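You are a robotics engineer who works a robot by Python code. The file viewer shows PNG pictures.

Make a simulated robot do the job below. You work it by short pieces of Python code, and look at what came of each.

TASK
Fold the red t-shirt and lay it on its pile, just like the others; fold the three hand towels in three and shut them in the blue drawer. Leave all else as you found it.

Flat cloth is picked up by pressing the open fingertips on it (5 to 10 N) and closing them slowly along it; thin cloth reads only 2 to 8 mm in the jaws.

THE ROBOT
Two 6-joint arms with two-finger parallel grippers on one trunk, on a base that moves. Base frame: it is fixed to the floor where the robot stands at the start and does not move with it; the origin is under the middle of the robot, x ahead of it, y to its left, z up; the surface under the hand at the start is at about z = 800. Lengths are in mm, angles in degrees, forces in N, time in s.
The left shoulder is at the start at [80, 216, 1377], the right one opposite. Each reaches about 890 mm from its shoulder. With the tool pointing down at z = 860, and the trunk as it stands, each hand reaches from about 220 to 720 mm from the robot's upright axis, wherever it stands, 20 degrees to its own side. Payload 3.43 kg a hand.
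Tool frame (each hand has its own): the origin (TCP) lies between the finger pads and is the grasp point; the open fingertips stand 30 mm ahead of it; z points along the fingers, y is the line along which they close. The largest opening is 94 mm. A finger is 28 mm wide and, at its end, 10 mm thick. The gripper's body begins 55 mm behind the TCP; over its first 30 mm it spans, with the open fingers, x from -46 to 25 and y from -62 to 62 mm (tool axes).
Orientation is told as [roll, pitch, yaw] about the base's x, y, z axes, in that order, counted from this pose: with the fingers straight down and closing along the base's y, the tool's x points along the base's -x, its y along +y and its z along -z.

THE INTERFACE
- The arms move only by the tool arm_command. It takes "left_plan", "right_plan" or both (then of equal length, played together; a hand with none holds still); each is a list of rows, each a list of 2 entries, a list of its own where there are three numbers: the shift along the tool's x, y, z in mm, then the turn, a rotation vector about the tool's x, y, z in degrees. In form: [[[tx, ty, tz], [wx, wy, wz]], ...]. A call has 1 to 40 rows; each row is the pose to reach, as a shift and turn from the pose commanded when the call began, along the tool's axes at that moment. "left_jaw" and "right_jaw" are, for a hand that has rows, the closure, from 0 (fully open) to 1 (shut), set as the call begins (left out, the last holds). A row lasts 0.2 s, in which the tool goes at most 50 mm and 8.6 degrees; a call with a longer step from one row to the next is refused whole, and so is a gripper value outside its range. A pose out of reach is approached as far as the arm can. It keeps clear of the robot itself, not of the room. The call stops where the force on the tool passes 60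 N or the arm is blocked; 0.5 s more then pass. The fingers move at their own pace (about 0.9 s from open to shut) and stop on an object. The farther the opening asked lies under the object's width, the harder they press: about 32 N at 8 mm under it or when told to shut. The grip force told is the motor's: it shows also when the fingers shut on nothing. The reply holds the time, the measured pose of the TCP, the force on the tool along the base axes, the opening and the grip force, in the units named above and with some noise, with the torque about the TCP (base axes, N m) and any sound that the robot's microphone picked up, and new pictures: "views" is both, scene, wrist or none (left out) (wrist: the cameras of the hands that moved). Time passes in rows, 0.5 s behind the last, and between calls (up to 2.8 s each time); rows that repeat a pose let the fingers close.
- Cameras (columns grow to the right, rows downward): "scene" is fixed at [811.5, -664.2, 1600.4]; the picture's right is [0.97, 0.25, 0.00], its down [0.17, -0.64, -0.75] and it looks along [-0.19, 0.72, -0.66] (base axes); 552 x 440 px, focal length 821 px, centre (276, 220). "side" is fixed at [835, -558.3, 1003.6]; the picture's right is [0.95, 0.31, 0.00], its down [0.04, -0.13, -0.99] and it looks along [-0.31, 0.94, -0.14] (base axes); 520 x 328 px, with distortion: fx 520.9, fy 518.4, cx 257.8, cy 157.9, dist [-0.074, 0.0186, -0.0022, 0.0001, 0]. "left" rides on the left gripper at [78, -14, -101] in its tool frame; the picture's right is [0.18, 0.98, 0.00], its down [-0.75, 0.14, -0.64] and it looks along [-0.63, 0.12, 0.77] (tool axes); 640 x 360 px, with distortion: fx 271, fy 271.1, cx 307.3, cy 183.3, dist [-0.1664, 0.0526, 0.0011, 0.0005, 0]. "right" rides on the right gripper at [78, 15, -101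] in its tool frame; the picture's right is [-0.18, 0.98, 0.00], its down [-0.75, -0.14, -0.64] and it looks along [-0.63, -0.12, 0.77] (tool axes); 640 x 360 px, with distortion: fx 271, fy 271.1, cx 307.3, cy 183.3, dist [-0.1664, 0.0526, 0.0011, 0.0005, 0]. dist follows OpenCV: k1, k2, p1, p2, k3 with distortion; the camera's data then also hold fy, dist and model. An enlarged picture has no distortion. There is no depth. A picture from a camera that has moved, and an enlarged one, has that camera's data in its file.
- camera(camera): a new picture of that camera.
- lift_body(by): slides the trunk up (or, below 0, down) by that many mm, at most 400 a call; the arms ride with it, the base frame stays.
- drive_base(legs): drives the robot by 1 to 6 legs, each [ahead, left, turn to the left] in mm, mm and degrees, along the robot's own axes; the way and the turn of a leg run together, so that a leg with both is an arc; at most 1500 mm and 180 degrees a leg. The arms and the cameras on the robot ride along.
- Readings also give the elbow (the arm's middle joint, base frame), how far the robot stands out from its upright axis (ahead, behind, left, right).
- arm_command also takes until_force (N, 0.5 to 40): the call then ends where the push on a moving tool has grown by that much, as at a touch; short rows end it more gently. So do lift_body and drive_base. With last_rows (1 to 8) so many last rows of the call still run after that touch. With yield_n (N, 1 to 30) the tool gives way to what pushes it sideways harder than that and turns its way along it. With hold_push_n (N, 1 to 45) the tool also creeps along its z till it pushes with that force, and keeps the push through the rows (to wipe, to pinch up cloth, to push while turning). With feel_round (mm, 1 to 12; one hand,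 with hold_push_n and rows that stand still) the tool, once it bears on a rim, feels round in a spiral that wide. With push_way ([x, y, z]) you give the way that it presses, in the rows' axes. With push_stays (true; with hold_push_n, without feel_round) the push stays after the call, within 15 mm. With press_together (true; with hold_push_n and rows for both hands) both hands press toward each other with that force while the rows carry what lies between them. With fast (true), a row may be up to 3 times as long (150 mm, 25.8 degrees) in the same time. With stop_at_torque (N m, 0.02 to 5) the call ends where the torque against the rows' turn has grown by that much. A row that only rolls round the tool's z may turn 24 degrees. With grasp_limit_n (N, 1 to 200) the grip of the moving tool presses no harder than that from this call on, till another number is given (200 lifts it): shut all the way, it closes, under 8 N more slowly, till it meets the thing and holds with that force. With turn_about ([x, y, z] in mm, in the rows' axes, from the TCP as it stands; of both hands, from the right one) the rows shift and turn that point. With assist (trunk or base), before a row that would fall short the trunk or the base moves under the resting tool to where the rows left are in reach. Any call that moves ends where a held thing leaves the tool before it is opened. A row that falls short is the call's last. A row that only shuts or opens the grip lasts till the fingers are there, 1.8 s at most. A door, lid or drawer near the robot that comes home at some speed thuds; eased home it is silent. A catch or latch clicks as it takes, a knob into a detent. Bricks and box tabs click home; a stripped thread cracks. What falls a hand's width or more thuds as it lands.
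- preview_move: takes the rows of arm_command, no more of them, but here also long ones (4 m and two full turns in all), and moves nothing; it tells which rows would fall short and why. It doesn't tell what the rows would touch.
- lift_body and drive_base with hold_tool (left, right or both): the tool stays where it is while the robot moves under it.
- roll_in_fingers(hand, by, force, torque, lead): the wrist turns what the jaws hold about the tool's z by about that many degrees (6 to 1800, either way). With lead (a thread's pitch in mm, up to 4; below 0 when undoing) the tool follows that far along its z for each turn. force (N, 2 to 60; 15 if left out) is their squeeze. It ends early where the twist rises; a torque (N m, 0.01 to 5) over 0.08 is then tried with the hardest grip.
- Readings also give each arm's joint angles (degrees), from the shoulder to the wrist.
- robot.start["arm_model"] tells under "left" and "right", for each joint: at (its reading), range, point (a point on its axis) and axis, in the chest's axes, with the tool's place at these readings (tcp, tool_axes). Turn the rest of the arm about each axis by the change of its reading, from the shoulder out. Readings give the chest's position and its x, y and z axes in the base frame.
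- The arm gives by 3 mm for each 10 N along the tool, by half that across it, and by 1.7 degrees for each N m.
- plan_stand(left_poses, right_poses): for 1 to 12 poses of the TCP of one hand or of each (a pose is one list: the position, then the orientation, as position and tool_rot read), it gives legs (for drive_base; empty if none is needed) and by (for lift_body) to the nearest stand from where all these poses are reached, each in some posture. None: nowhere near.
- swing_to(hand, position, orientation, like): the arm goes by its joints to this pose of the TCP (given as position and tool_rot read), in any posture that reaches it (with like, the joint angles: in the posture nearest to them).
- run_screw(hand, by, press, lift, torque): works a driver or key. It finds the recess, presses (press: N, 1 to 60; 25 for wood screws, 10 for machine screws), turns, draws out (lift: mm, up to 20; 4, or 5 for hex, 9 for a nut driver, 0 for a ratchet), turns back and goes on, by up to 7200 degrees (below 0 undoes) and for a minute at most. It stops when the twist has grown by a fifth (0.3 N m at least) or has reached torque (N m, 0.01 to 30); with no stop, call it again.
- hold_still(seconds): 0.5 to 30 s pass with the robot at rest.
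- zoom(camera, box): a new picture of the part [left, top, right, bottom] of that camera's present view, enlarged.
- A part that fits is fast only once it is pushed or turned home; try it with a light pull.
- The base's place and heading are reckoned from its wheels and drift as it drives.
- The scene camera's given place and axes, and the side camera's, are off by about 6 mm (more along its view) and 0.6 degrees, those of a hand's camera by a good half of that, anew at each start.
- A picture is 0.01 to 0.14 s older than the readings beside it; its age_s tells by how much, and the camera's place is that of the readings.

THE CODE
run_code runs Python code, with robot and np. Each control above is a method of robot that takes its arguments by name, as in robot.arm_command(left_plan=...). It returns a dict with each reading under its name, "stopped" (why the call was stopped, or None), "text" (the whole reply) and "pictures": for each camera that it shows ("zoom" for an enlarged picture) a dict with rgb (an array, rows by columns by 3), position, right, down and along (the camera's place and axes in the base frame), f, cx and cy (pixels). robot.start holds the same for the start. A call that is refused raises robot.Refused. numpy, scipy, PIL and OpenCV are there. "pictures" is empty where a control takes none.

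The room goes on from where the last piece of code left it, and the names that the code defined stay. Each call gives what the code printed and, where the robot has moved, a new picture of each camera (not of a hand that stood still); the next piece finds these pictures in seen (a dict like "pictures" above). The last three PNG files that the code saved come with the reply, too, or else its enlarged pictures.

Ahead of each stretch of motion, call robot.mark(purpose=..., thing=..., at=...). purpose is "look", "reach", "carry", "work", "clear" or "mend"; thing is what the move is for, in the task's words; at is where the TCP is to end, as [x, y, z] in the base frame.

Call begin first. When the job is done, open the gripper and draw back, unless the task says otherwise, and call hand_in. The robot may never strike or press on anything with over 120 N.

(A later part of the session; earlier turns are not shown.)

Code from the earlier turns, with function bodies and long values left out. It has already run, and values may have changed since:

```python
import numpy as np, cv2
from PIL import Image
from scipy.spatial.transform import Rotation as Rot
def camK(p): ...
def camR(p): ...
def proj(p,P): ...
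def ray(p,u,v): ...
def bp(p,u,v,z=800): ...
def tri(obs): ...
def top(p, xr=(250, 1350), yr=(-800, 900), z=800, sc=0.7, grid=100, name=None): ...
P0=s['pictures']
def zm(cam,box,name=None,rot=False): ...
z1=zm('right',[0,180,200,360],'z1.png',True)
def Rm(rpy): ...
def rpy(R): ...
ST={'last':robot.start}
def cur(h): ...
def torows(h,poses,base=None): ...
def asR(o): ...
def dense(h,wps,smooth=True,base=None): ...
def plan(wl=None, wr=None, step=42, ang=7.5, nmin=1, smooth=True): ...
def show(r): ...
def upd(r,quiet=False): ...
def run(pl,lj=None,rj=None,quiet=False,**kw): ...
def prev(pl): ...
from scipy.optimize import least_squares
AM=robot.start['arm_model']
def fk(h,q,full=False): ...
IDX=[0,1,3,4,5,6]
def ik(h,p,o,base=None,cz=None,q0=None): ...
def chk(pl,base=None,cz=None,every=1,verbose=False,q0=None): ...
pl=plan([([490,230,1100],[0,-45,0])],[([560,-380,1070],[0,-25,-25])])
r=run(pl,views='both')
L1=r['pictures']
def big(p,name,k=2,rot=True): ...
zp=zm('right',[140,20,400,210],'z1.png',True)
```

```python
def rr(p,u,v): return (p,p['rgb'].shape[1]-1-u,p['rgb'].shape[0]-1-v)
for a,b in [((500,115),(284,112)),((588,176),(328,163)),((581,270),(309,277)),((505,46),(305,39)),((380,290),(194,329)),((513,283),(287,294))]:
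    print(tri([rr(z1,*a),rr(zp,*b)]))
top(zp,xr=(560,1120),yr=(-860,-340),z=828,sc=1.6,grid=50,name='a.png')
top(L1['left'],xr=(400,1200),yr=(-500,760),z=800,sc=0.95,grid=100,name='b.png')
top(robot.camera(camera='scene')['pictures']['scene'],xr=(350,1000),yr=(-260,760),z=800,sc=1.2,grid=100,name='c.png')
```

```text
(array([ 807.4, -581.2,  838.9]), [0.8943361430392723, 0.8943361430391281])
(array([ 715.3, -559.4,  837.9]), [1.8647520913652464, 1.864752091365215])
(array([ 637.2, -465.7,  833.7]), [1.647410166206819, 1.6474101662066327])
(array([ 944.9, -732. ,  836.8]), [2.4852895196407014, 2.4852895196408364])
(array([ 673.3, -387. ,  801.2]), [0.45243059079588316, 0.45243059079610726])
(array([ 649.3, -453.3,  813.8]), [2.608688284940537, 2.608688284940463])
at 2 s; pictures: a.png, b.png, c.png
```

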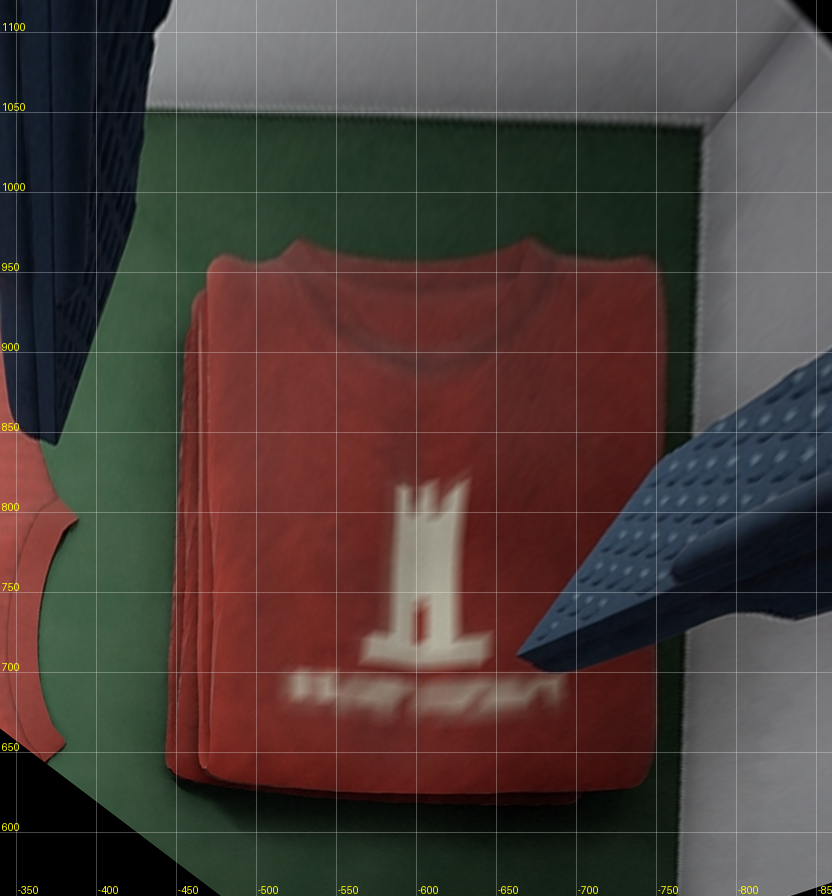

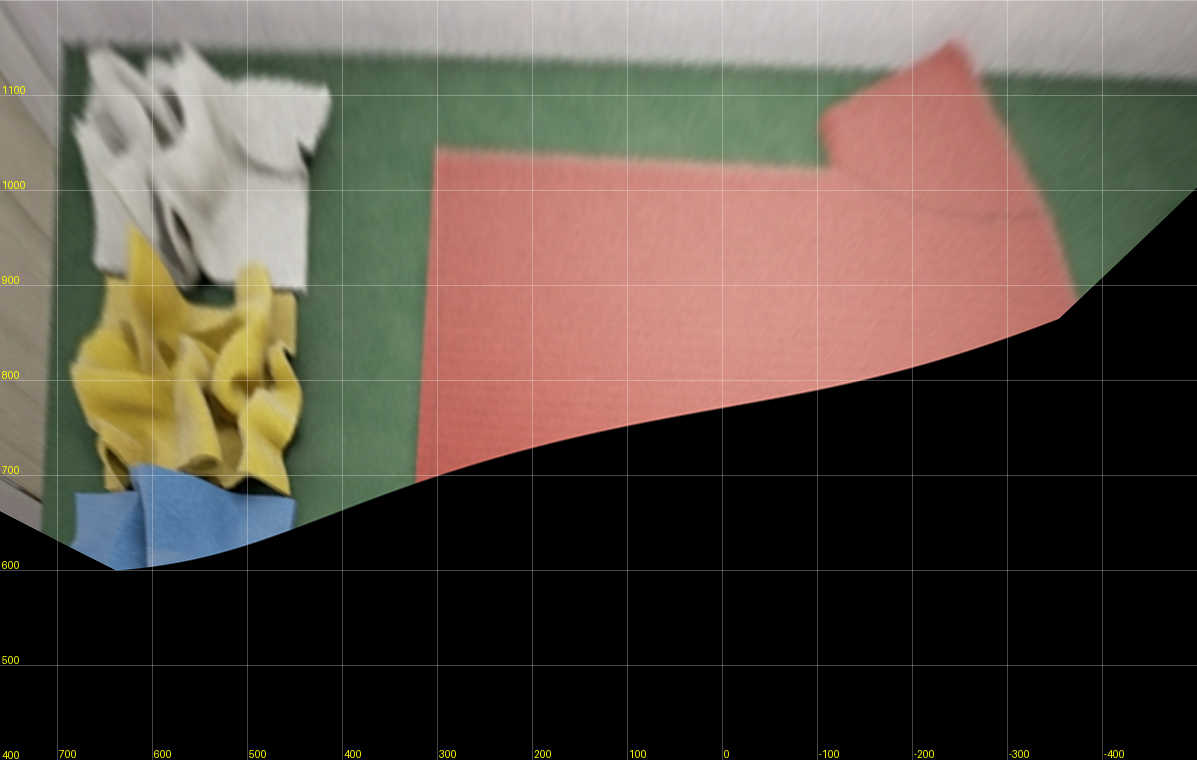

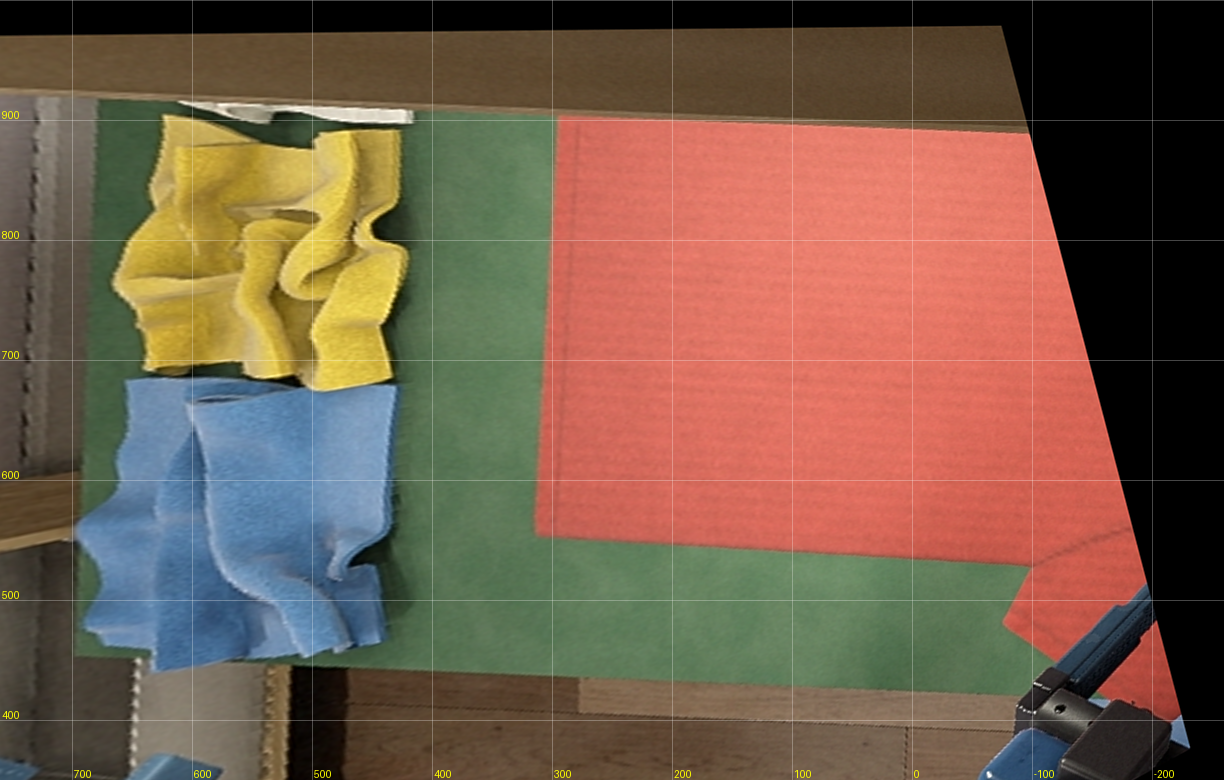

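```python
for lp,rp in [([[1030,300,830,0,0,90]],[[1080,-240,830,0,0,90]]),([[845,300,830,0,0,90]],[[930,-240,830,0,0,90]])]:
    try:
        r=robot.plan_stand(left_poses=lp,right_poses=rp); print(r['text'])
    except Exception as e: print(e)
print(ST['last']['stands out'])
a=Image.fromarray(P0['scene']['rgb']).crop((0,280,160,440)).resize((800,800),Image.LANCZOS); a.save('a.png')
zb=zm('scene',[0,270,210,440],'b.png')
zc=zm('side',[0,0,260,328],'c.png')
```

```text
legs: None
by: None
legs: [[300.0, 0.0, 0.0]]
by: -100.0
[610.0, 330.0, 300.0, 440.0]
at 2 s; pictures: scene, side, a.png, b.png, c.png
```

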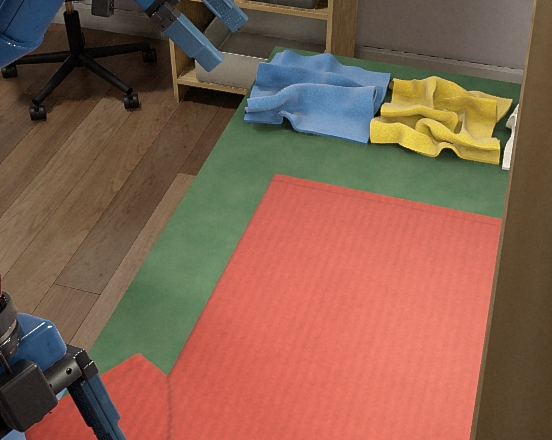

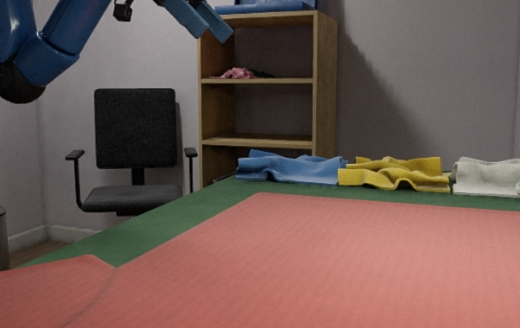

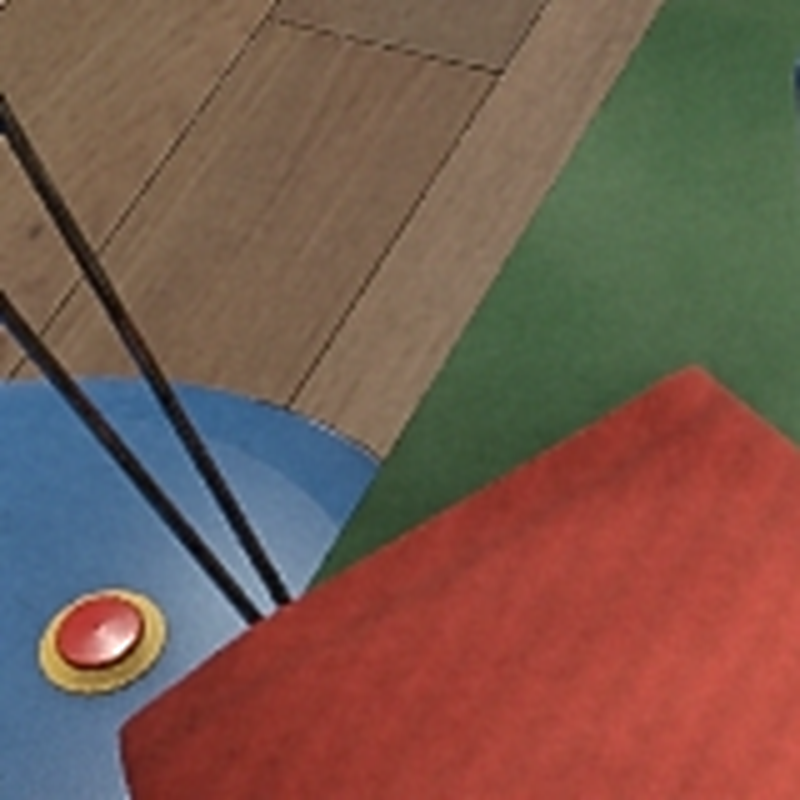

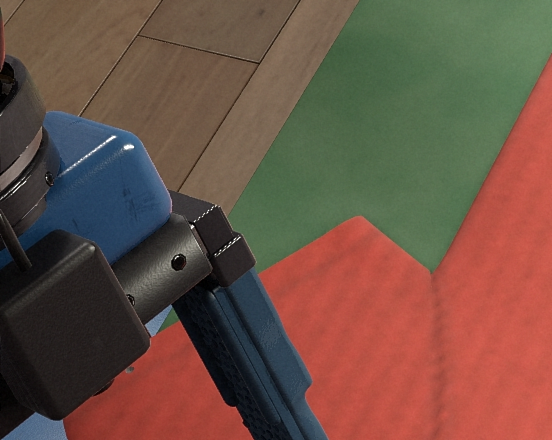

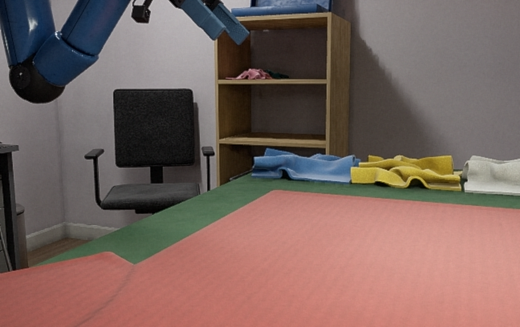

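```python
for cz in (1376.6,1300,1450):
  print('cz',cz)
  for h,p,o in [('right',[420,-215,950],[0,0,90]),('right',[420,-215,830],[0,0,90]),('right',[300,-215,900],[0,0,90]),('right',[240,-215,870],[0,0,90]),('right',[440,-215,1020],[0,0,90]),('right',[440,-215,1020],[30,0,90]),('right',[680,-215,840],[0,0,90]),
              ('left',[550,300,930],[0,0,-90]),('left',[360,300,870],[0,0,-90]),('left',[450,300,930],[0,0,-90])]:
    q,e,pts=ik(h,p,o,cz=cz); print(h,p,o,round(e,1),np.round(q),np.round(pts[3]), np.round(Rm(o)[:,2],2))
```

```text
cz 1376.6
right [420, -215, 950] [0, 0, 90] 27.5 [  -0.   -1.    0.  120.   -0. -115.  -90.] [ 112. -216. 1014.] [ 0.  0. -1.]
right [420, -215, 830] [0, 0, 90] 0.0 [  -0.   -2.    0.  103.   -0. -101.  -90.] [ 101. -216. 1013.] [ 0.  0. -1.]
right [300, -215, 900] [0, 0, 90] 0.0 [  -0.  -20.    0.  131.   -0. -111.  -90.] [  -9. -217. 1023.] [ 0.  0. -1.]
right [240, -215, 870] [0, 0, 90] 0.0 [  -1.  -31.    0.  133.   -0. -101.  -90.] [ -79. -218. 1048.] [ 0.  0. -1.]
right [440, -215, 1020] [0, 0, 90] 73.6 [  -0.    2.    0.  124.    0. -115.  -90.] [ 129. -216. 1016.] [ 0.  0. -1.]
right [440, -215, 1020] [30, 0, 90] 178.0 [  -0.   14.    0.   92.    0. -115.  -90.] [ 204. -216. 1035.] [-0.5  0.  -0.9]
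right [680, -215, 840] [0, 0, 90] 2.4 [ -0.  55.   0.  12.  -0. -67. -90.] [ 397. -216. 1201.] [ 0.  0. -1.]
left [550, 300, 930] [0, 0, -90] 0.0 [  10.   22.    0.   90.    0. -111. -100.] [ 246.  245. 1054.] [ 0.  0. -1.]
left [360, 300, 870] [0, 0, -90] 0.0 [  17.   -9.    0.  117.   -0. -108. -107.] [  60.  209. 1013.] [ 0.  0. -1.]
left [450, 300, 930] [0, 0, -90] 9.6 [  13.    6.    0.  110.    0. -115. -103.] [ 153.  232. 1020.] [ 0.  0. -1.]
cz 1300
right [420, -215, 950] [0, 0, 90] 79.5 [  -0.   -2.    0.  128.    0. -115.  -90.] [ 106. -216.  937.] [ 0.  0. -1.]
right [420, -215, 830] [0, 0, 90] 0.0 [  -0.   -0.    0.  114.   -0. -114.  -90.] [ 115. -216.  938.] [ 0.  0. -1.]
right [300, -215, 900] [0, 0, 90] 38.1 [  -0.  -21.    0.  142.   -0. -115.  -90.] [ -19. -217.  949.] [ 0.  0. -1.]
right [240, -215, 870] [0, 0, 90] 5.8 [  -1.  -29.    0.  145.   -0. -115.  -90.] [ -67. -218.  966.] [ 0.  0. -1.]
right [440, -215, 1020] [0, 0, 90] 124.8 [  -0.    2.    0.  131.    0. -115.  -90.] [ 131. -216.  940.] [ 0.  0. -1.]
right [440, -215, 1020] [30, 0, 90] 233.4 [  -0.   11.    0.  106.    0. -115.  -90.] [ 181. -216.  951.] [-0.5  0.  -0.9]
right [680, -215, 840] [0, 0, 90] 0.0 [ -0.  45.   0.  47.  -0. -92. -90.] [ 361. -216. 1070.] [ 0.  0. -1.]
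left [550, 300, 930] [0, 0, -90] 37.0 [  10.   24.    0.   96.    0. -115. -100.] [258. 247. 984.] [ 0.  0. -1.]
left [360, 300, 870] [0, 0, -90] 26.0 [  17.   -9.    0.  127.   -0. -115. -107.] [ 63. 210. 936.] [ 0.  0. -1.]
left [450, 300, 930] [0, 0, -90] 62.4 [  13.    6.    0.  118.    0. -115. -103.] [150. 231. 943.] [ 0.  0. -1.]
cz 1450
right [420, -215, 950] [0, 0, 90] 0.0 [  -0.   -1.    0.  110.   -0. -109.  -90.] [ 107. -216. 1087.] [ 0.  0. -1.]
right [420, -215, 830] [0, 0, 90] 0.0 [ -0.  -2.   0.  89.  -0. -87. -90.] [ 104. -216. 1087.] [ 0.  0. -1.]
right [300, -215, 900] [0, 0, 90] 0.0 [ -0. -22.   0. 119.  -0. -98. -90.] [ -20. -217. 1099.] [ 0.  0. -1.]
right [240, -215, 870] [0, 0, 90] 0.0 [ -1. -31.   0. 119.  -0. -88. -90.] [ -77. -218. 1121.] [ 0.  0. -1.]
right [440, -215, 1020] [0, 0, 90] 23.5 [  -0.    3.    0.  116.   -0. -115.  -90.] [ 133. -216. 1090.] [ 0.  0. -1.]
right [440, -215, 1020] [30, 0, 90] 120.8 [  -0.   19.    0.   77.    0. -115.  -90.] [ 233. -216. 1120.] [-0.5  0.  -0.9]
right [680, -215, 840] [0, 0, 90] 35.6 [ -0.  50.   0.  12.  -0. -59. -90.] [ 379. -216. 1244.] [ 0.  0. -1.]
left [550, 300, 930] [0, 0, -90] 0.0 [  10.   20.    0.   79.    0.  -99. -100.] [ 236.  243. 1122.] [ 0.  0. -1.]
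left [360, 300, 870] [0, 0, -90] 0.0 [  17.  -10.    0.  104.   -0.  -95. -107.] [  54.  207. 1087.] [ 0.  0. -1.]
left [450, 300, 930] [0, 0, -90] 0.0 [  13.    4.    0.  100.    0. -104. -103.] [ 141.  229. 1091.] [ 0.  0. -1.]
at 2 s; pictures: none, as the robot has not moved
```

```python
def jaw(w): return float(np.clip(1-w/94.,0,1))
pl=plan([([555,300,900],[0,0,-92])],[([425,-205,900],[0,0,88])])
chk(pl)
```

```text
left n 16 bad [] qmin [   6.    2.    0.   84.    0. -108. -102.] qmax [ 13.  22.   0. 139.  15. -98.  -9.] el zmin 1016
right n 16 bad [] qmin [  -2.    0.    0.  113.   -2. -113.  -86.] qmax [  17.   20.    0.  117.    4. -111.   -1.] el zmin 1015
at 2 s; pictures: none, as the robot has not moved
```

```python
robot.mark(purpose='reach',thing='red t-shirt, near sleeve and near hem corner',at=[425,-205,900])
r=run(pl,lj=jaw(50),rj=jaw(50),views='both')
L2=r['pictures']
big(L2['right'],'a.png'); big(L2['left'],'b.png')
A=top(L2['right'],xr=(250,750),yr=(-350,150),sc=1.2,grid=50); B=top(L2['left'],xr=(350,850),yr=(-50,450),sc=1.2,grid=50)
def side_by(ims,name):
    W=sum(i.width for i in ims); H=max(i.height for i in ims); o=Image.new('RGB',(W,H)); x=0
    for i in ims: o.paste(i,(x,0)); x+=i.width
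    o.save(name)
side_by([B,A],'c.png')
```

```text
t=6.0 stopped=None
 left: p=[554.7, 299.6, 899.7] o=[0.0, -0.1, -92.3] F=[-0.9, -1.9, 1.0] w=50.2 g=0.1 q=[10.1, 21.3, 0.0, 84.8, 0.1, -106.1, -102.3] el=[244.0, 245.0, 1053.0]
 right: p=[425.5, -205.5, 900.3] o=[0.3, -0.1, 88.0] F=[0.6, -1.4, 0.7] w=49.6 g=0.1 q=[-1.6, 0.5, 0.0, 112.7, 0.1, -113.5, -86.4] el=[120.0, -215.0, 1015.0]
 base=[-0.7, -0.6, -0.1] chest=[0.4, 0.1, 1376.6] {"left joints allow a turn about the tool's z of": [70.0, -270.0], "right joints allow a turn about the tool's z of": [250.0, -80.0]}
at 6 s; pictures: scene, right, left, side, a.png, b.png, c.png
```

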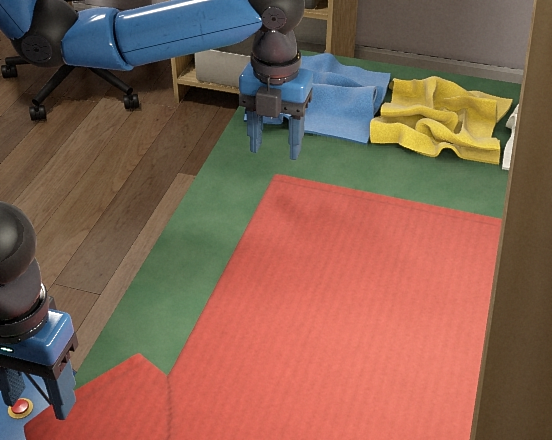

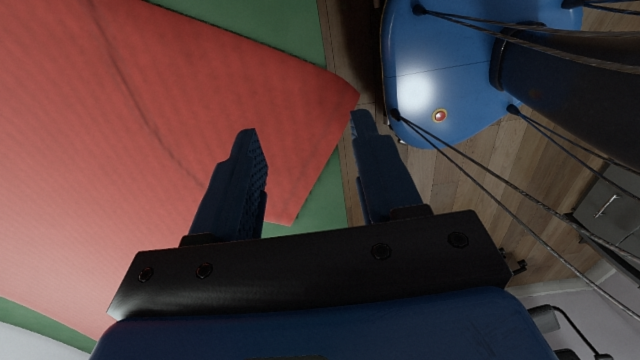

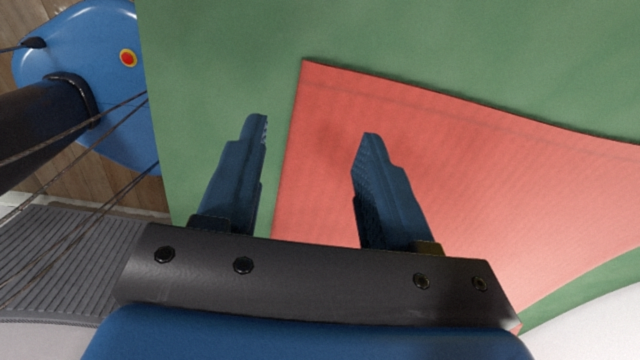

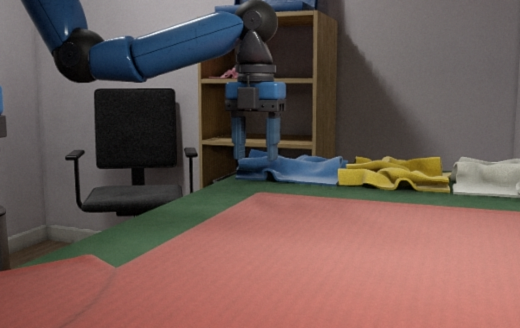

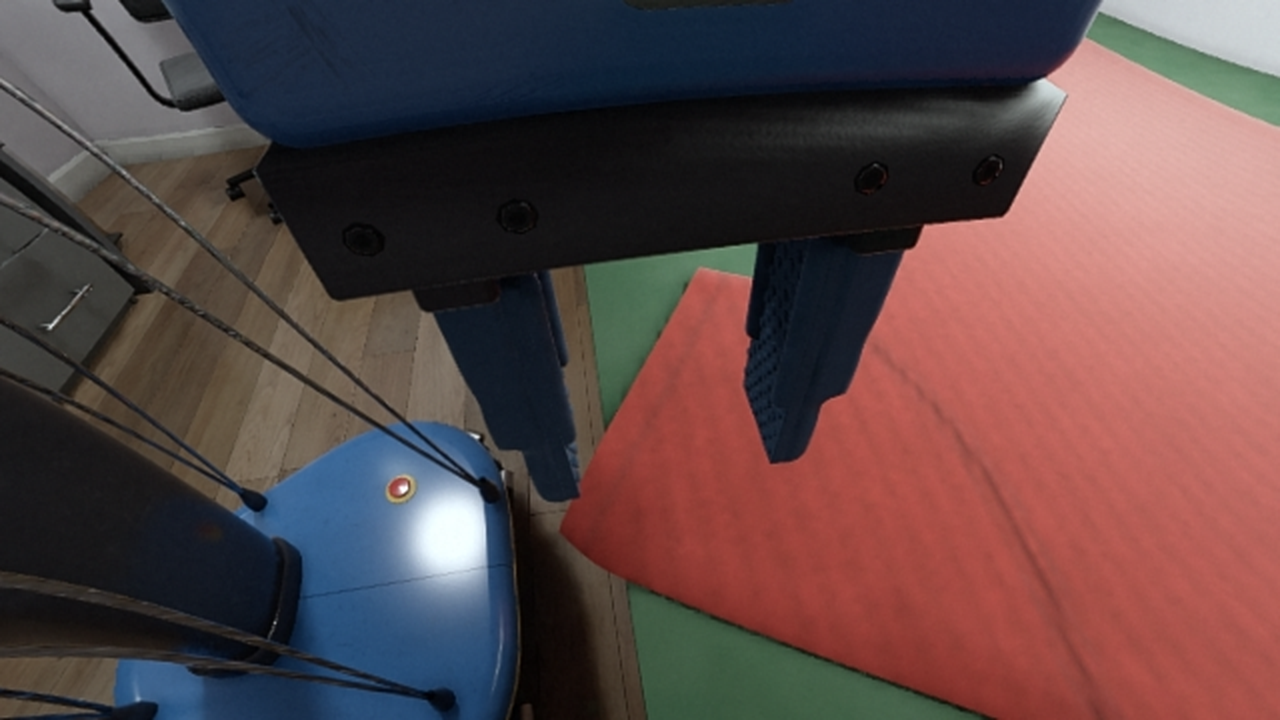

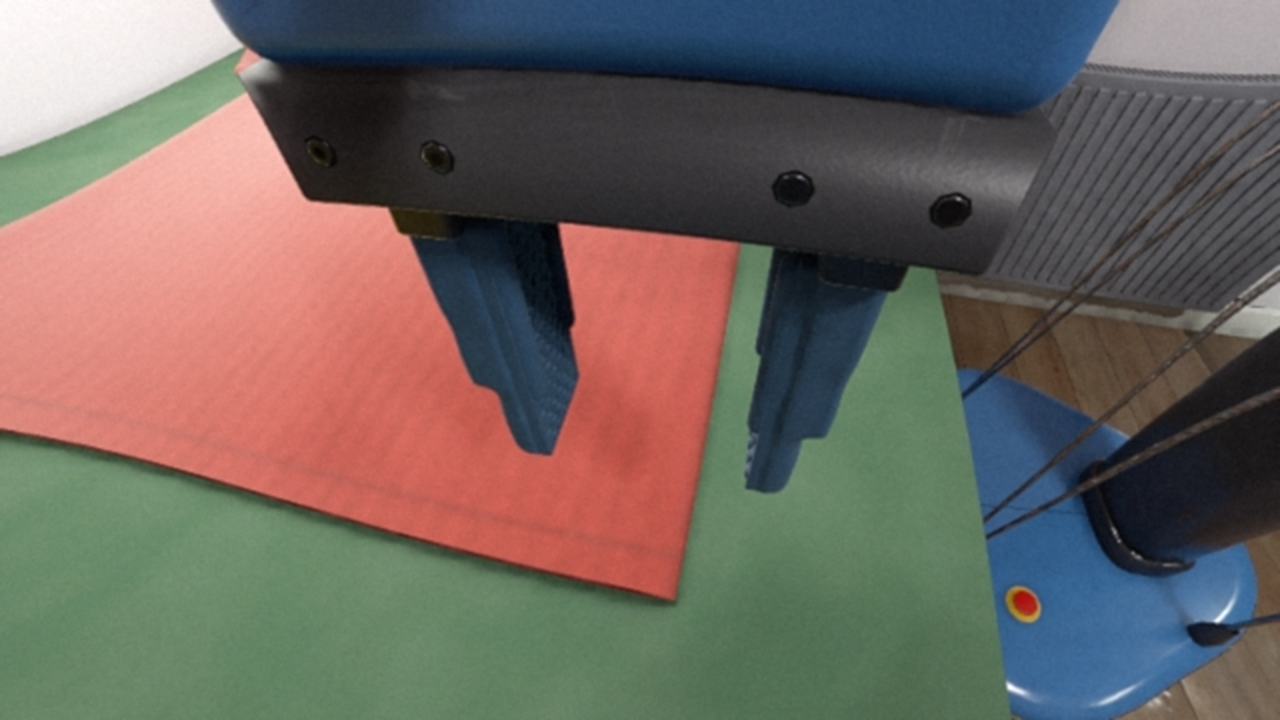

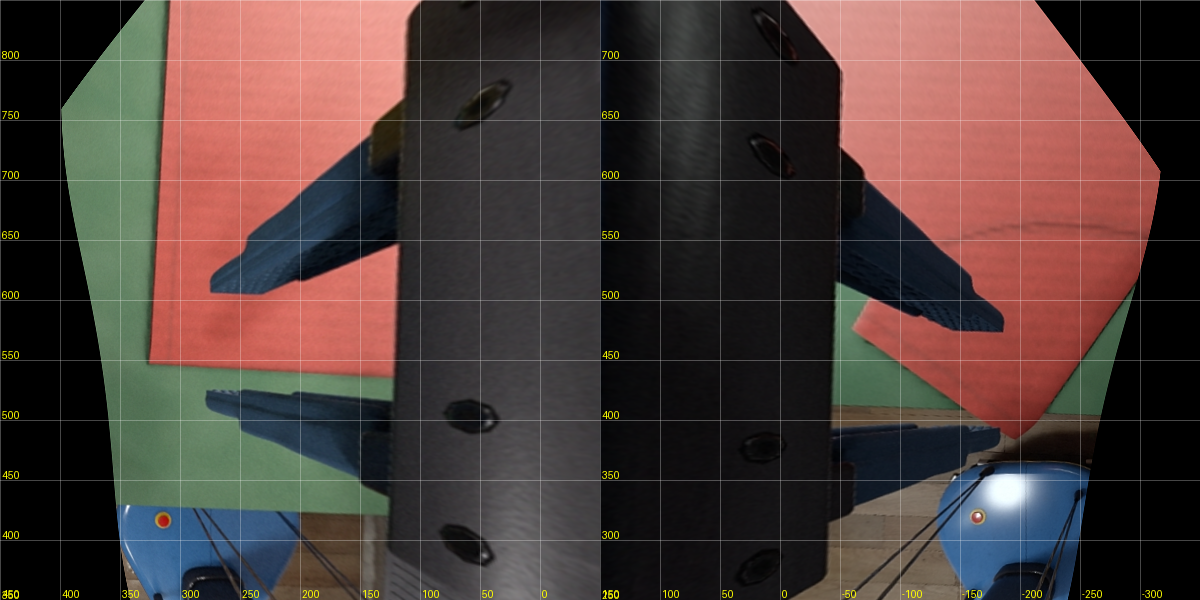

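```python
R_,L_=L2['right'],L2['left']
E=tri([(R_,440,116),(L_,128,58),(P0['scene'],20,408)]); print('estop',E)
zb_=E[0][2]
for n,uv in dict(A=(395,115),B=(418,9),colL=(497,91),colR=(500,27),front=(382,60),backL=(513,109)).items(): print(n,bp(R_,*uv,z=zb_-10))
# wire planes from two cameras
def plane(p,a,b):
    n=np.cross(ray(p,*a),ray(p,*b)); n/=np.linalg.norm(n); return n,n@p['position']
for (ra,rb),(sa,sb) in [(((398,117),(639,318)),((57,399),(0,300))),(((398,117),(639,260)),((52,404),(0,340)))]:
    n1,d1=plane(R_,ra,rb); n2,d2=plane(P0['scene'],sa,sb)
    for z in (300,650,800,1200): print(z,np.linalg.solve(np.array([n1,n2,[0,0,1]]),[d1,d2,z]))
print('hem corner',bp(L_,302,59),tri([(L_,302,59),(P0['left'],376,203)]))
print('sleeve tip',bp(R_,359,95),'lower',bp(R_,291,225),tri([(R_,359,95),(P0['scene'],24,428)]))
print('armpit',bp(P0['right'],313,10),'shoulder seam',bp(P0['right'],69,112),'collar',bp(P0['right'],99,217))
print('far hem',bp(P0['right'],561,295),bp(L1['left'],321,91))
print('edge',bp(R_,317,0),bp(R_,347,225),bp(L_,136,0),bp(L_,171,222))
```

```text
estop (array([ 82.4, 141.5, 263.9]), [7.239268370209616, 3.6860818938862727, 8.856108502662126])
A [220.1 125.3 253.9]
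B [ 147.7 -161.3  253.9]
colL [-100.5  101.6  253.9]
colR [-74.6 -83.4 253.9]
front [248.5 -48.5 253.9]
backL [-169.   173.7  253.9]
300 [273.4  52.4 300. ]
650 [159.8  86.6 650. ]
800 [111.1 101.3 800. ]
1200 [ -18.8  140.4 1200. ]
300 [316.9  29.2 300. ]
650 [197.1  13.3 650. ]
800 [145.7   6.4 800. ]
1200 [   8.7  -11.8 1200. ]
hem corner [546.8 325.9 800. ] (array([545.6, 328.1, 803.2]), [1.7443457476890019, 1.7443457476890645])
sleeve tip [ 384.5 -195.2  800. ] lower [474.2 -61.3 800. ] (array([ 379.4, -187. ,  767.8]), [5.514712606995988, 5.514712606995998])
armpit [517.6 -86.7 800. ] shoulder seam [ 545.7 -321.8  800. ] collar [ 677.8 -391.7  800. ]
far hem [1038.1  310.7  800. ] [1041.1  302.   800. ]
edge [ 403.2 -267.1  800. ] [413. -47. 800.] [431.1 353.2 800. ] [419.9 131.1 800. ]
at 6 s; pictures: none, as the robot has not moved
```

```python
th=np.radians(3.5); SU=np.array([np.cos(th),-np.sin(th),0]); SV=np.array([np.sin(th),np.cos(th),0]); SO=np.array([792,311,0.])
def S(u,v,z): return SO+u*SU+v*SV+np.array([0,0,z])
def still(hs,n): return {h:[cur(h)]*n for h in hs}
gl=S(-217,-22,837); gr=np.array([438,-190,837.])
robot.mark(purpose='reach',thing='red t-shirt, near sleeve and near hem corner',at=list(gr))
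r=run(plan([(gl,[0,0,-93.5])],[(gr,[0,0,86.5])],step=25),lj=jaw(40),rj=jaw(40))
r=run(still(['left','right'],6),hold_push_n=7,views='both')
print(r['text'])
```

```text
t=7.2 stopped=None
 left: p=[573.9, 302.1, 836.9] o=[-0.2, -0.2, -93.2] F=[0.1, -1.9, 0.2] w=40.1 g=0.0 q=[10.0, 24.4, 0.0, 68.7, 0.1, -93.4, -103.2] el=[261.0, 247.0, 1062.0]
 right: p=[437.8, -189.3, 837.7] o=[-0.3, -0.1, 86.4] F=[-0.5, 1.3, -1.4] w=39.6 g=0.1 q=[-4.1, 0.4, 0.0, 101.4, 0.1, -101.4, -82.2] el=[119.0, -213.0, 1015.0]
 base=[-0.7, -0.6, -0.1] chest=[0.0, 0.0, 1376.6] {"left joints allow a turn about the tool's z of": [70.0, -270.0], "right joints allow a turn about the tool's z of": [250.0, -90.0]}
t=8.6 stopped=None
 left: p=[573.6, 302.1, 832.4] o=[0.2, -0.1, -93.2] F=[0.0, -0.1, 6.3] w=40.1 g=0.4 q=[10.0, 24.2, 0.0, 68.0, 0.1, -92.1, -103.2] el=[260.0, 247.0, 1062.0]
 right: p=[438.3, -189.9, 832.5] o=[-0.4, -0.2, 86.4] F=[-1.2, 0.7, 6.5] w=39.6 g=0.1 q=[-4.0, 0.5, 0.0, 100.2, 0.1, -100.4, -82.3] el=[120.0, -213.0, 1015.0]
 base=[-0.7, -0.6, -0.1] chest=[-1.3, -0.1, 1376.7] {"left joints allow a turn about the tool's z of": [70.0, -270.0], "right joints allow a turn about the tool's z of": [250.0, -90.0]}
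clock: 8.6
left_position: [573.6, 302.1, 832.4]
left_tool_rot: [0.2, -0.1, -93.2]
left_wrist_force: [0.0, -0.1, 6.3]
left_mean force: [0.42, 0.12, 3.55]
left_torque: [-0.18, -0.01, -0.03]
left_width: 40.1
left_grip_force: 0.4
left_joint angles: [10.0, 24.2, 0.0, 68.0, 0.1, -92.1, -103.2]
left_elbow: [260.0, 247.0, 1062.0]
right_position: [438.3, -189.9, 832.5]
right_tool_rot: [-0.4, -0.2, 86.4]
right_wrist_force: [-1.2, 0.7, 6.5]
right_mean force: [-0.79, 1.25, 4.0]
right_torque: [-0.17, 0.15, -0.24]
right_width: 39.6
right_grip_force: 0.1
right_joint angles: [-4.0, 0.5, 0.0, 100.2, 0.1, -100.4, -82.3]
right_elbow: [120.0, -213.0, 1015.0]
left joints allow a turn about the tool's z of: [70.0, -270.0]
right joints allow a turn about the tool's z of: [250.0, -90.0]
trunk travel left (down, up): [-708.0, 132.0]
robot x, y, heading: [-0.7, -0.6, -0.1]
stands out: [620.0, 330.0, 410.0, 300.0]
chest position: [-1.3, -0.1, 1376.7]
chest axes: [[1.0, 0.0, 0.001], [0.0, 1.0, 0.0001], [-0.001, -0.0001, 1.0]]
at 9 s; pictures: scene, right, left, side
```

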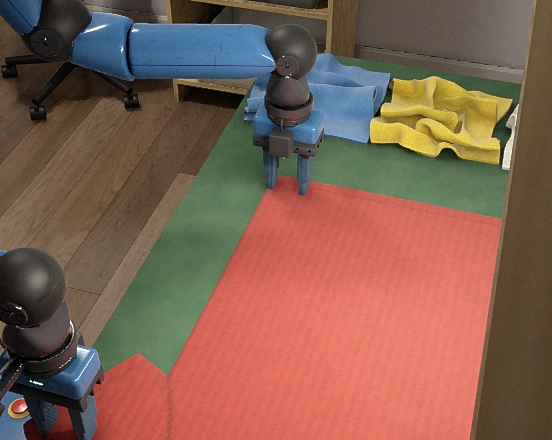

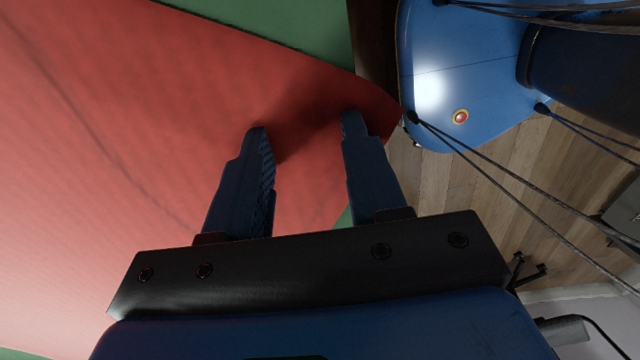

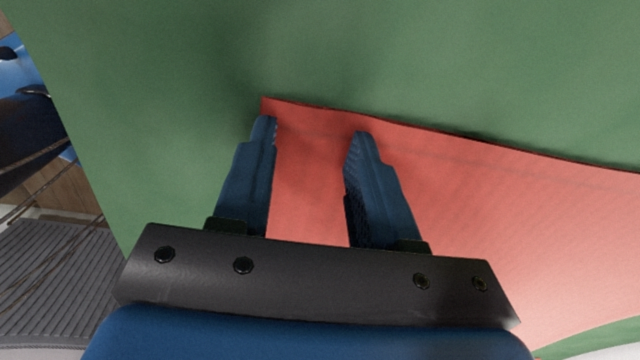

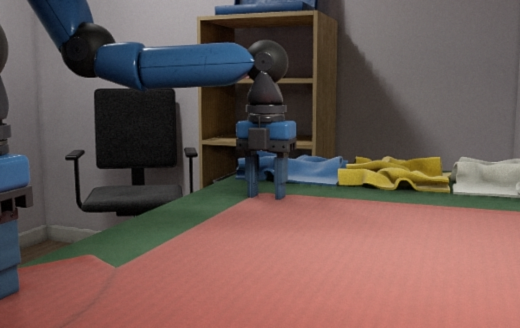

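```python
robot.mark(purpose='work',thing='pinch up the red t-shirt',at=list(cur('right')[0]))
r=run(still(['left','right'],7),lj=1,rj=1,hold_push_n=7,grasp_limit_n=7,views='wrist')
a=zm('left',[230,60,400,200]); b=zm('right',[230,60,400,200])
def pim(p,rot=True): 
    im=Image.fromarray(p['rgb']); return im.rotate(180) if rot else im
side_by([pim(a),pim(b)],'a.png')
```

```text
t=14.9 stopped=None
 left: p=[574.2, 301.5, 832.5] o=[0.5, -0.1, -93.1] F=[-1.3, -0.4, 6.1] w=6.6 g=4.9 q=[9.9, 24.1, 0.0, 68.2, 0.2, -92.0, -103.0] el=[259.0, 247.0, 1061.0]
 right: p=[438.6, -190.2, 832.6] o=[-0.5, -0.1, 86.4] F=[0.8, 2.2, 6.5] w=2.6 g=7.3 q=[-4.0, 0.4, 0.0, 100.3, 0.1, -100.3, -82.3] el=[120.0, -213.0, 1015.0]
 base=[-0.7, -0.6, -0.1] chest=[-1.1, -0.1, 1376.6] {"left joints allow a turn about the tool's z of": [70.0, -270.0], "right joints allow a turn about the tool's z of": [250.0, -90.0]}
at 15 s; pictures: scene, right, left, side, a.png
```

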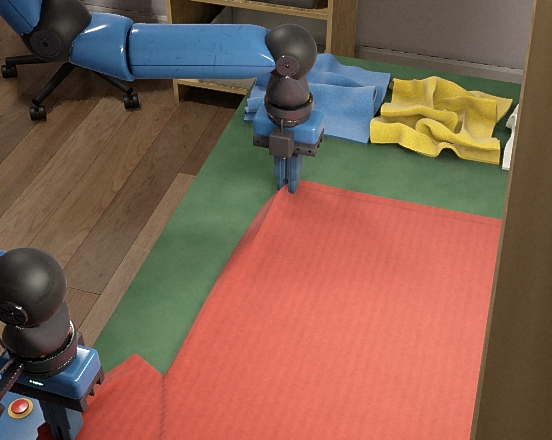

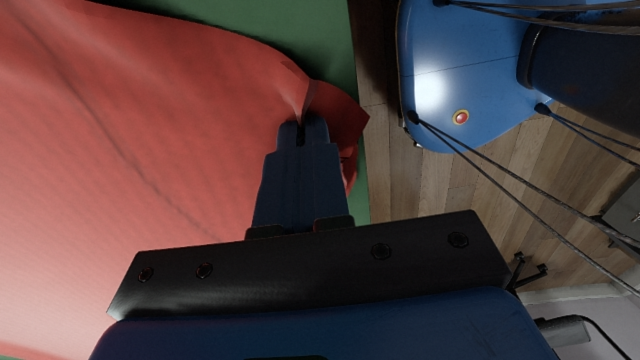

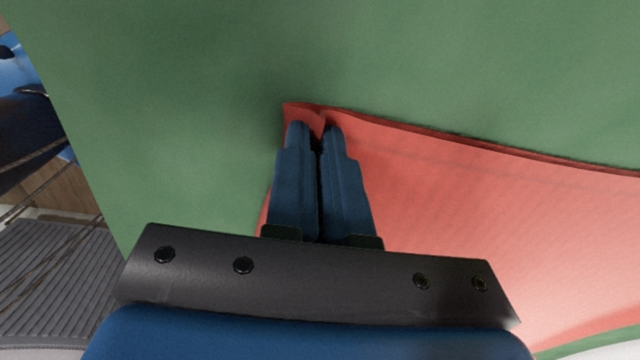

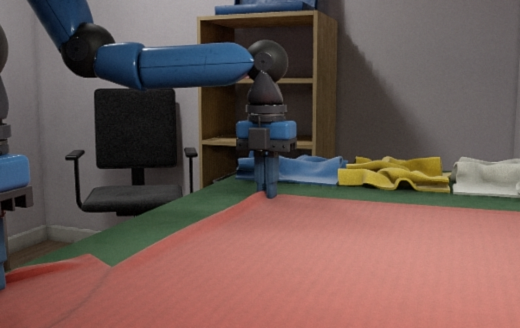

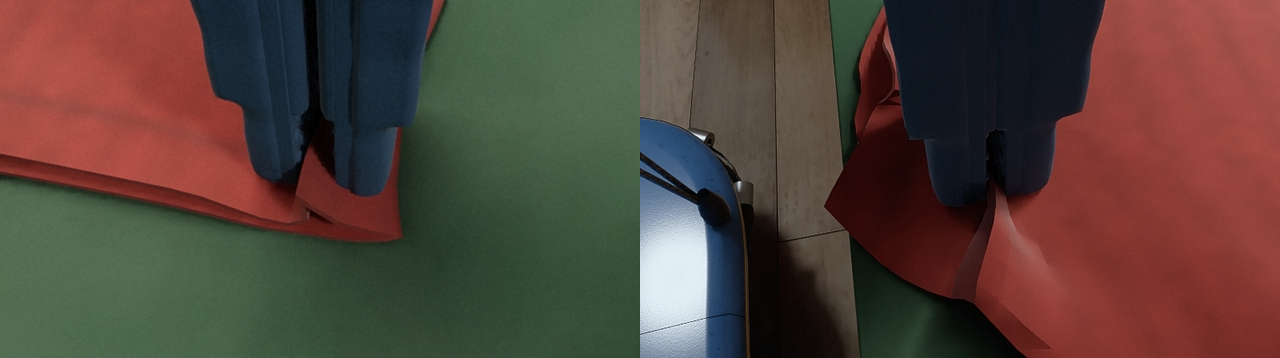

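```python
pL,RL=cur('left'); pR,RR=cur('right'); up=np.array([0,0,1.])
oL=[0,0,-93.5]; oR=[0,0,86.5]
pl=plan([(pL+12*up-5*SU,oL),(pL+25*up-50*SU,oL),(pL+25*up-178*SU,oL)],[(pR+12*up-5*SU,oR),(pR+28*up-50*SU,oR),(pR+30*up-178*SU,oR)],step=16)
chk(pl)
robot.mark(purpose='work',thing='draw the red t-shirt nearer for folding',at=list(pl['right'][-1][0]))
r=run(pl,lj=1,rj=1,grasp_limit_n=25,views='both')
def scn(): return robot.camera(camera='scene')['pictures']['scene']
top(r['pictures']['scene'],xr=(250,950),yr=(-300,450),sc=1.3,grid=50,name='a.png')
```

```text
left n 12 bad [] qmin [  10.   -3.    0.   72.   -0. -106. -111.] qmax [  17.   23.    0.  109.    0.  -95. -104.] el zmin 1013
right n 12 bad [] qmin [ -12.  -27.    0.  103.   -0. -106.  -82.] qmax [  -4.   -0.    0.  129.   -0. -102.  -75.] el zmin 1013
t=17.9 stopped=None
 left: p=[396.1, 312.3, 855.9] o=[-0.7, 0.1, -93.6] F=[1.2, 0.3, -0.7] w=2.7 g=31.8 q=[16.9, -3.3, 0.0, 108.6, -0.3, -105.9, -110.5] el=[96.0, 220.0, 1013.0]
 right: p=[261.2, -179.0, 860.3] o=[0.3, 0.1, 86.3] F=[0.7, 0.9, 0.8] w=2.0 g=31.8 q=[-11.4, -27.2, 0.0, 128.9, 0.0, -101.9, -74.9] el=[-50.0, -242.0, 1038.0]
 base=[-0.7, -0.6, -0.1] chest=[0.5, 0.0, 1376.6] {"left joints allow a turn about the tool's z of": [60.0, -280.0], "right joints allow a turn about the tool's z of": [240.0, -90.0]}
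at 18 s; pictures: scene, right, left, side, a.png
```

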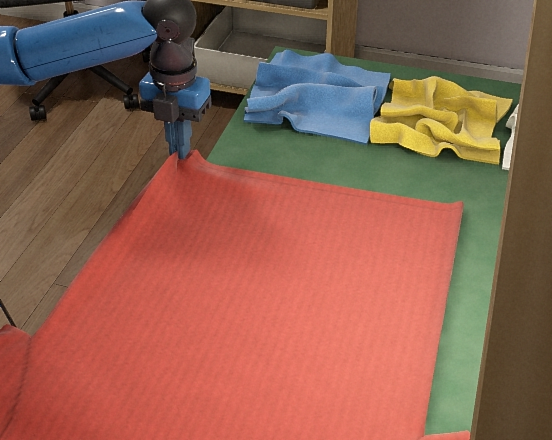

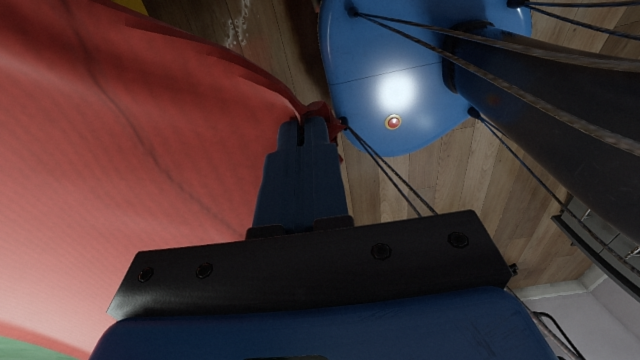

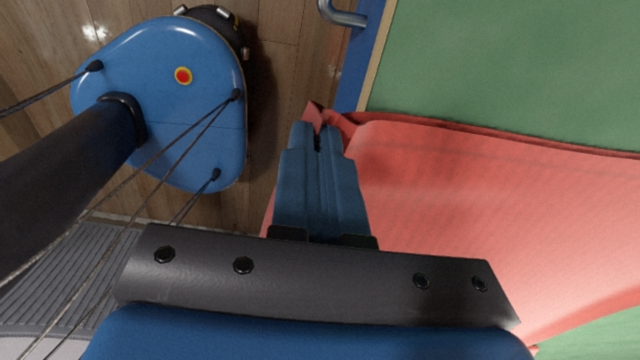

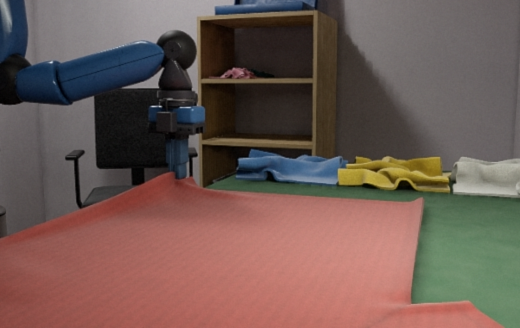

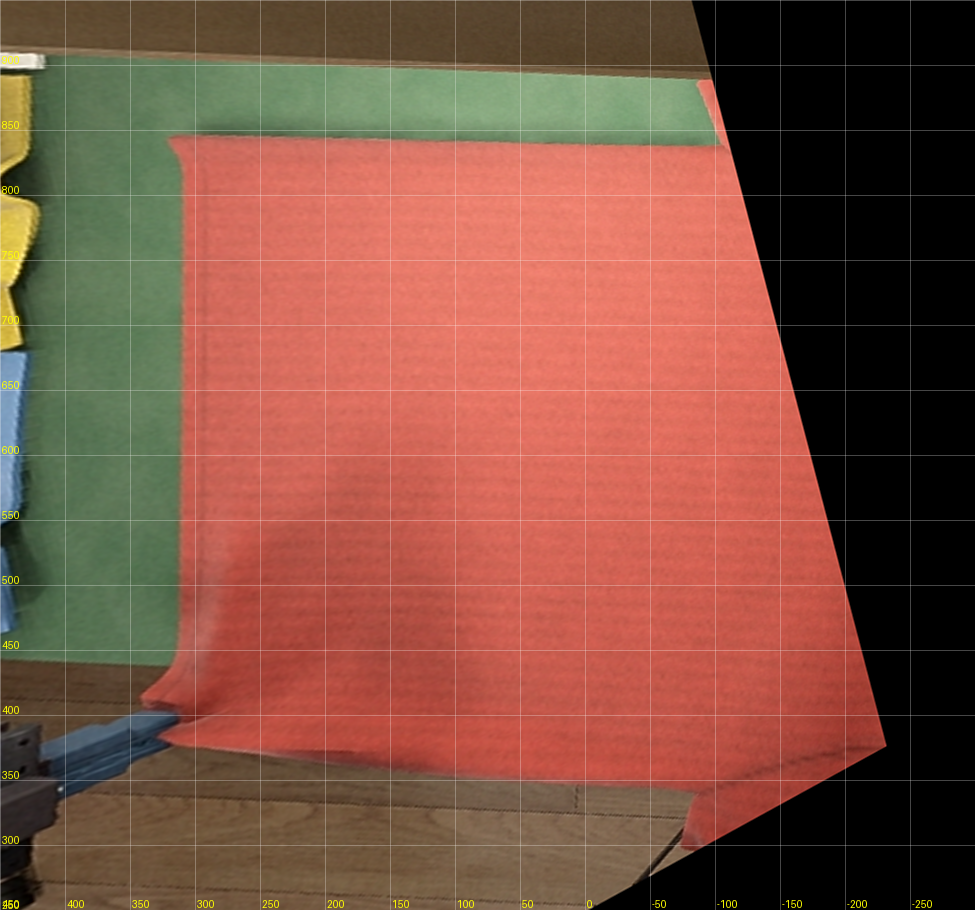

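```python
L3=r['pictures']
A=top(L3['side'],xr=(300,1000),yr=(-350,400),sc=0.8,grid=50); B=top(L3['left'],xr=(300,1000),yr=(-350,400),sc=0.8,grid=50)
side_by([A,B],'a.png')
big(L3['right'],'b.png')
# cross calibration of the scene and side cameras on the table plane
print('scene hem corner',bp(P0['scene'],276,175),'armpit',bp(P0['scene'],170,375),'lower',bp(P0['scene'],140,353))
print('side hem corner',bp(P0['side'],258,193),'armpit',bp(P0['side'],116,267),'lower',bp(P0['side'],91,254))
print('far hem now',tri([(L3['scene'],462,202),(L3['side'],423,198)]),'far armpit',tri([(L3['scene'],425,435),(L3['side'],411,304)]))
for h in('left','right'):
    p,R=cur(h); print(h,proj(L3['scene'],p+R[:,2]*30),proj(L3['side'],p+R[:,2]*30),proj(L3[h],p+R[:,2]*30+R[:,0]*14))
zz=zm('side',[300,170,520,328],'c.png')
```

```text
Traceback (most recent call last):
  File "code17", line 3, in <module>
    A=top(L3['side'],xr=(300,1000),yr=(-350,400),sc=0.8,grid=50); B=top(L3['left'],xr=(300,1000),yr=(-350,400),sc=0.8,grid=50)
          ~~^^^^^^^^
KeyError: 'side'
at 18 s; pictures: none, as the robot has not moved
```

```python
def cam(n): return robot.camera(camera=n)['pictures'][n]
def allcams(): return {n:cam(n) for n in('scene','side','left','right')}
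L3=allcams()
A=top(L3['side'],xr=(300,1000),yr=(-350,400),sc=0.8,grid=50); B=top(L3['left'],xr=(300,1000),yr=(-350,400),sc=0.8,grid=50)
side_by([A,B],'a.png')
big(L3['right'],'b.png')
print('scene hem corner',bp(P0['scene'],276,175),'armpit',bp(P0['scene'],170,375),'lower',bp(P0['scene'],140,353))
print('side hem corner',bp(P0['side'],258,193),'armpit',bp(P0['side'],116,267),'lower',bp(P0['side'],91,254))
print('far hem now',tri([(L3['scene'],462,202),(L3['side'],423,198)]),'far armpit',tri([(L3['scene'],425,435),(L3['side'],411,304)]))
for h in('left','right'):
    p,R=cur(h); print(h,proj(L3['scene'],p+R[:,2]*30),proj(L3['side'],p+R[:,2]*30),proj(L3[h],p+R[:,2]*30+R[:,0]*14))
zz=zm('side',[300,170,520,328],'c.png')
```

```text
scene hem corner [556.6 310.2 800. ] armpit [530.8 -98.2 800. ] lower [483.  -75.6 800. ]
side hem corner [536.4 363.  800. ] armpit [510.2 -75.9 800. ] lower [455.6 -46.4 800. ]
far hem now (array([839.7, 285.3, 826.4]), [3.2281439900653184, 3.228143990065142]) far armpit (array([ 834.9, -116.7,  816.7]), [4.289456600659333, 4.289456600659104])
left [177.9 145.3] [178.7 180. ] [313.2 119.9]
right [-72.2 365.8] [-127.4  243.7] [299.2 117.8]
at 18 s; pictures: a.png, b.png, c.png
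```

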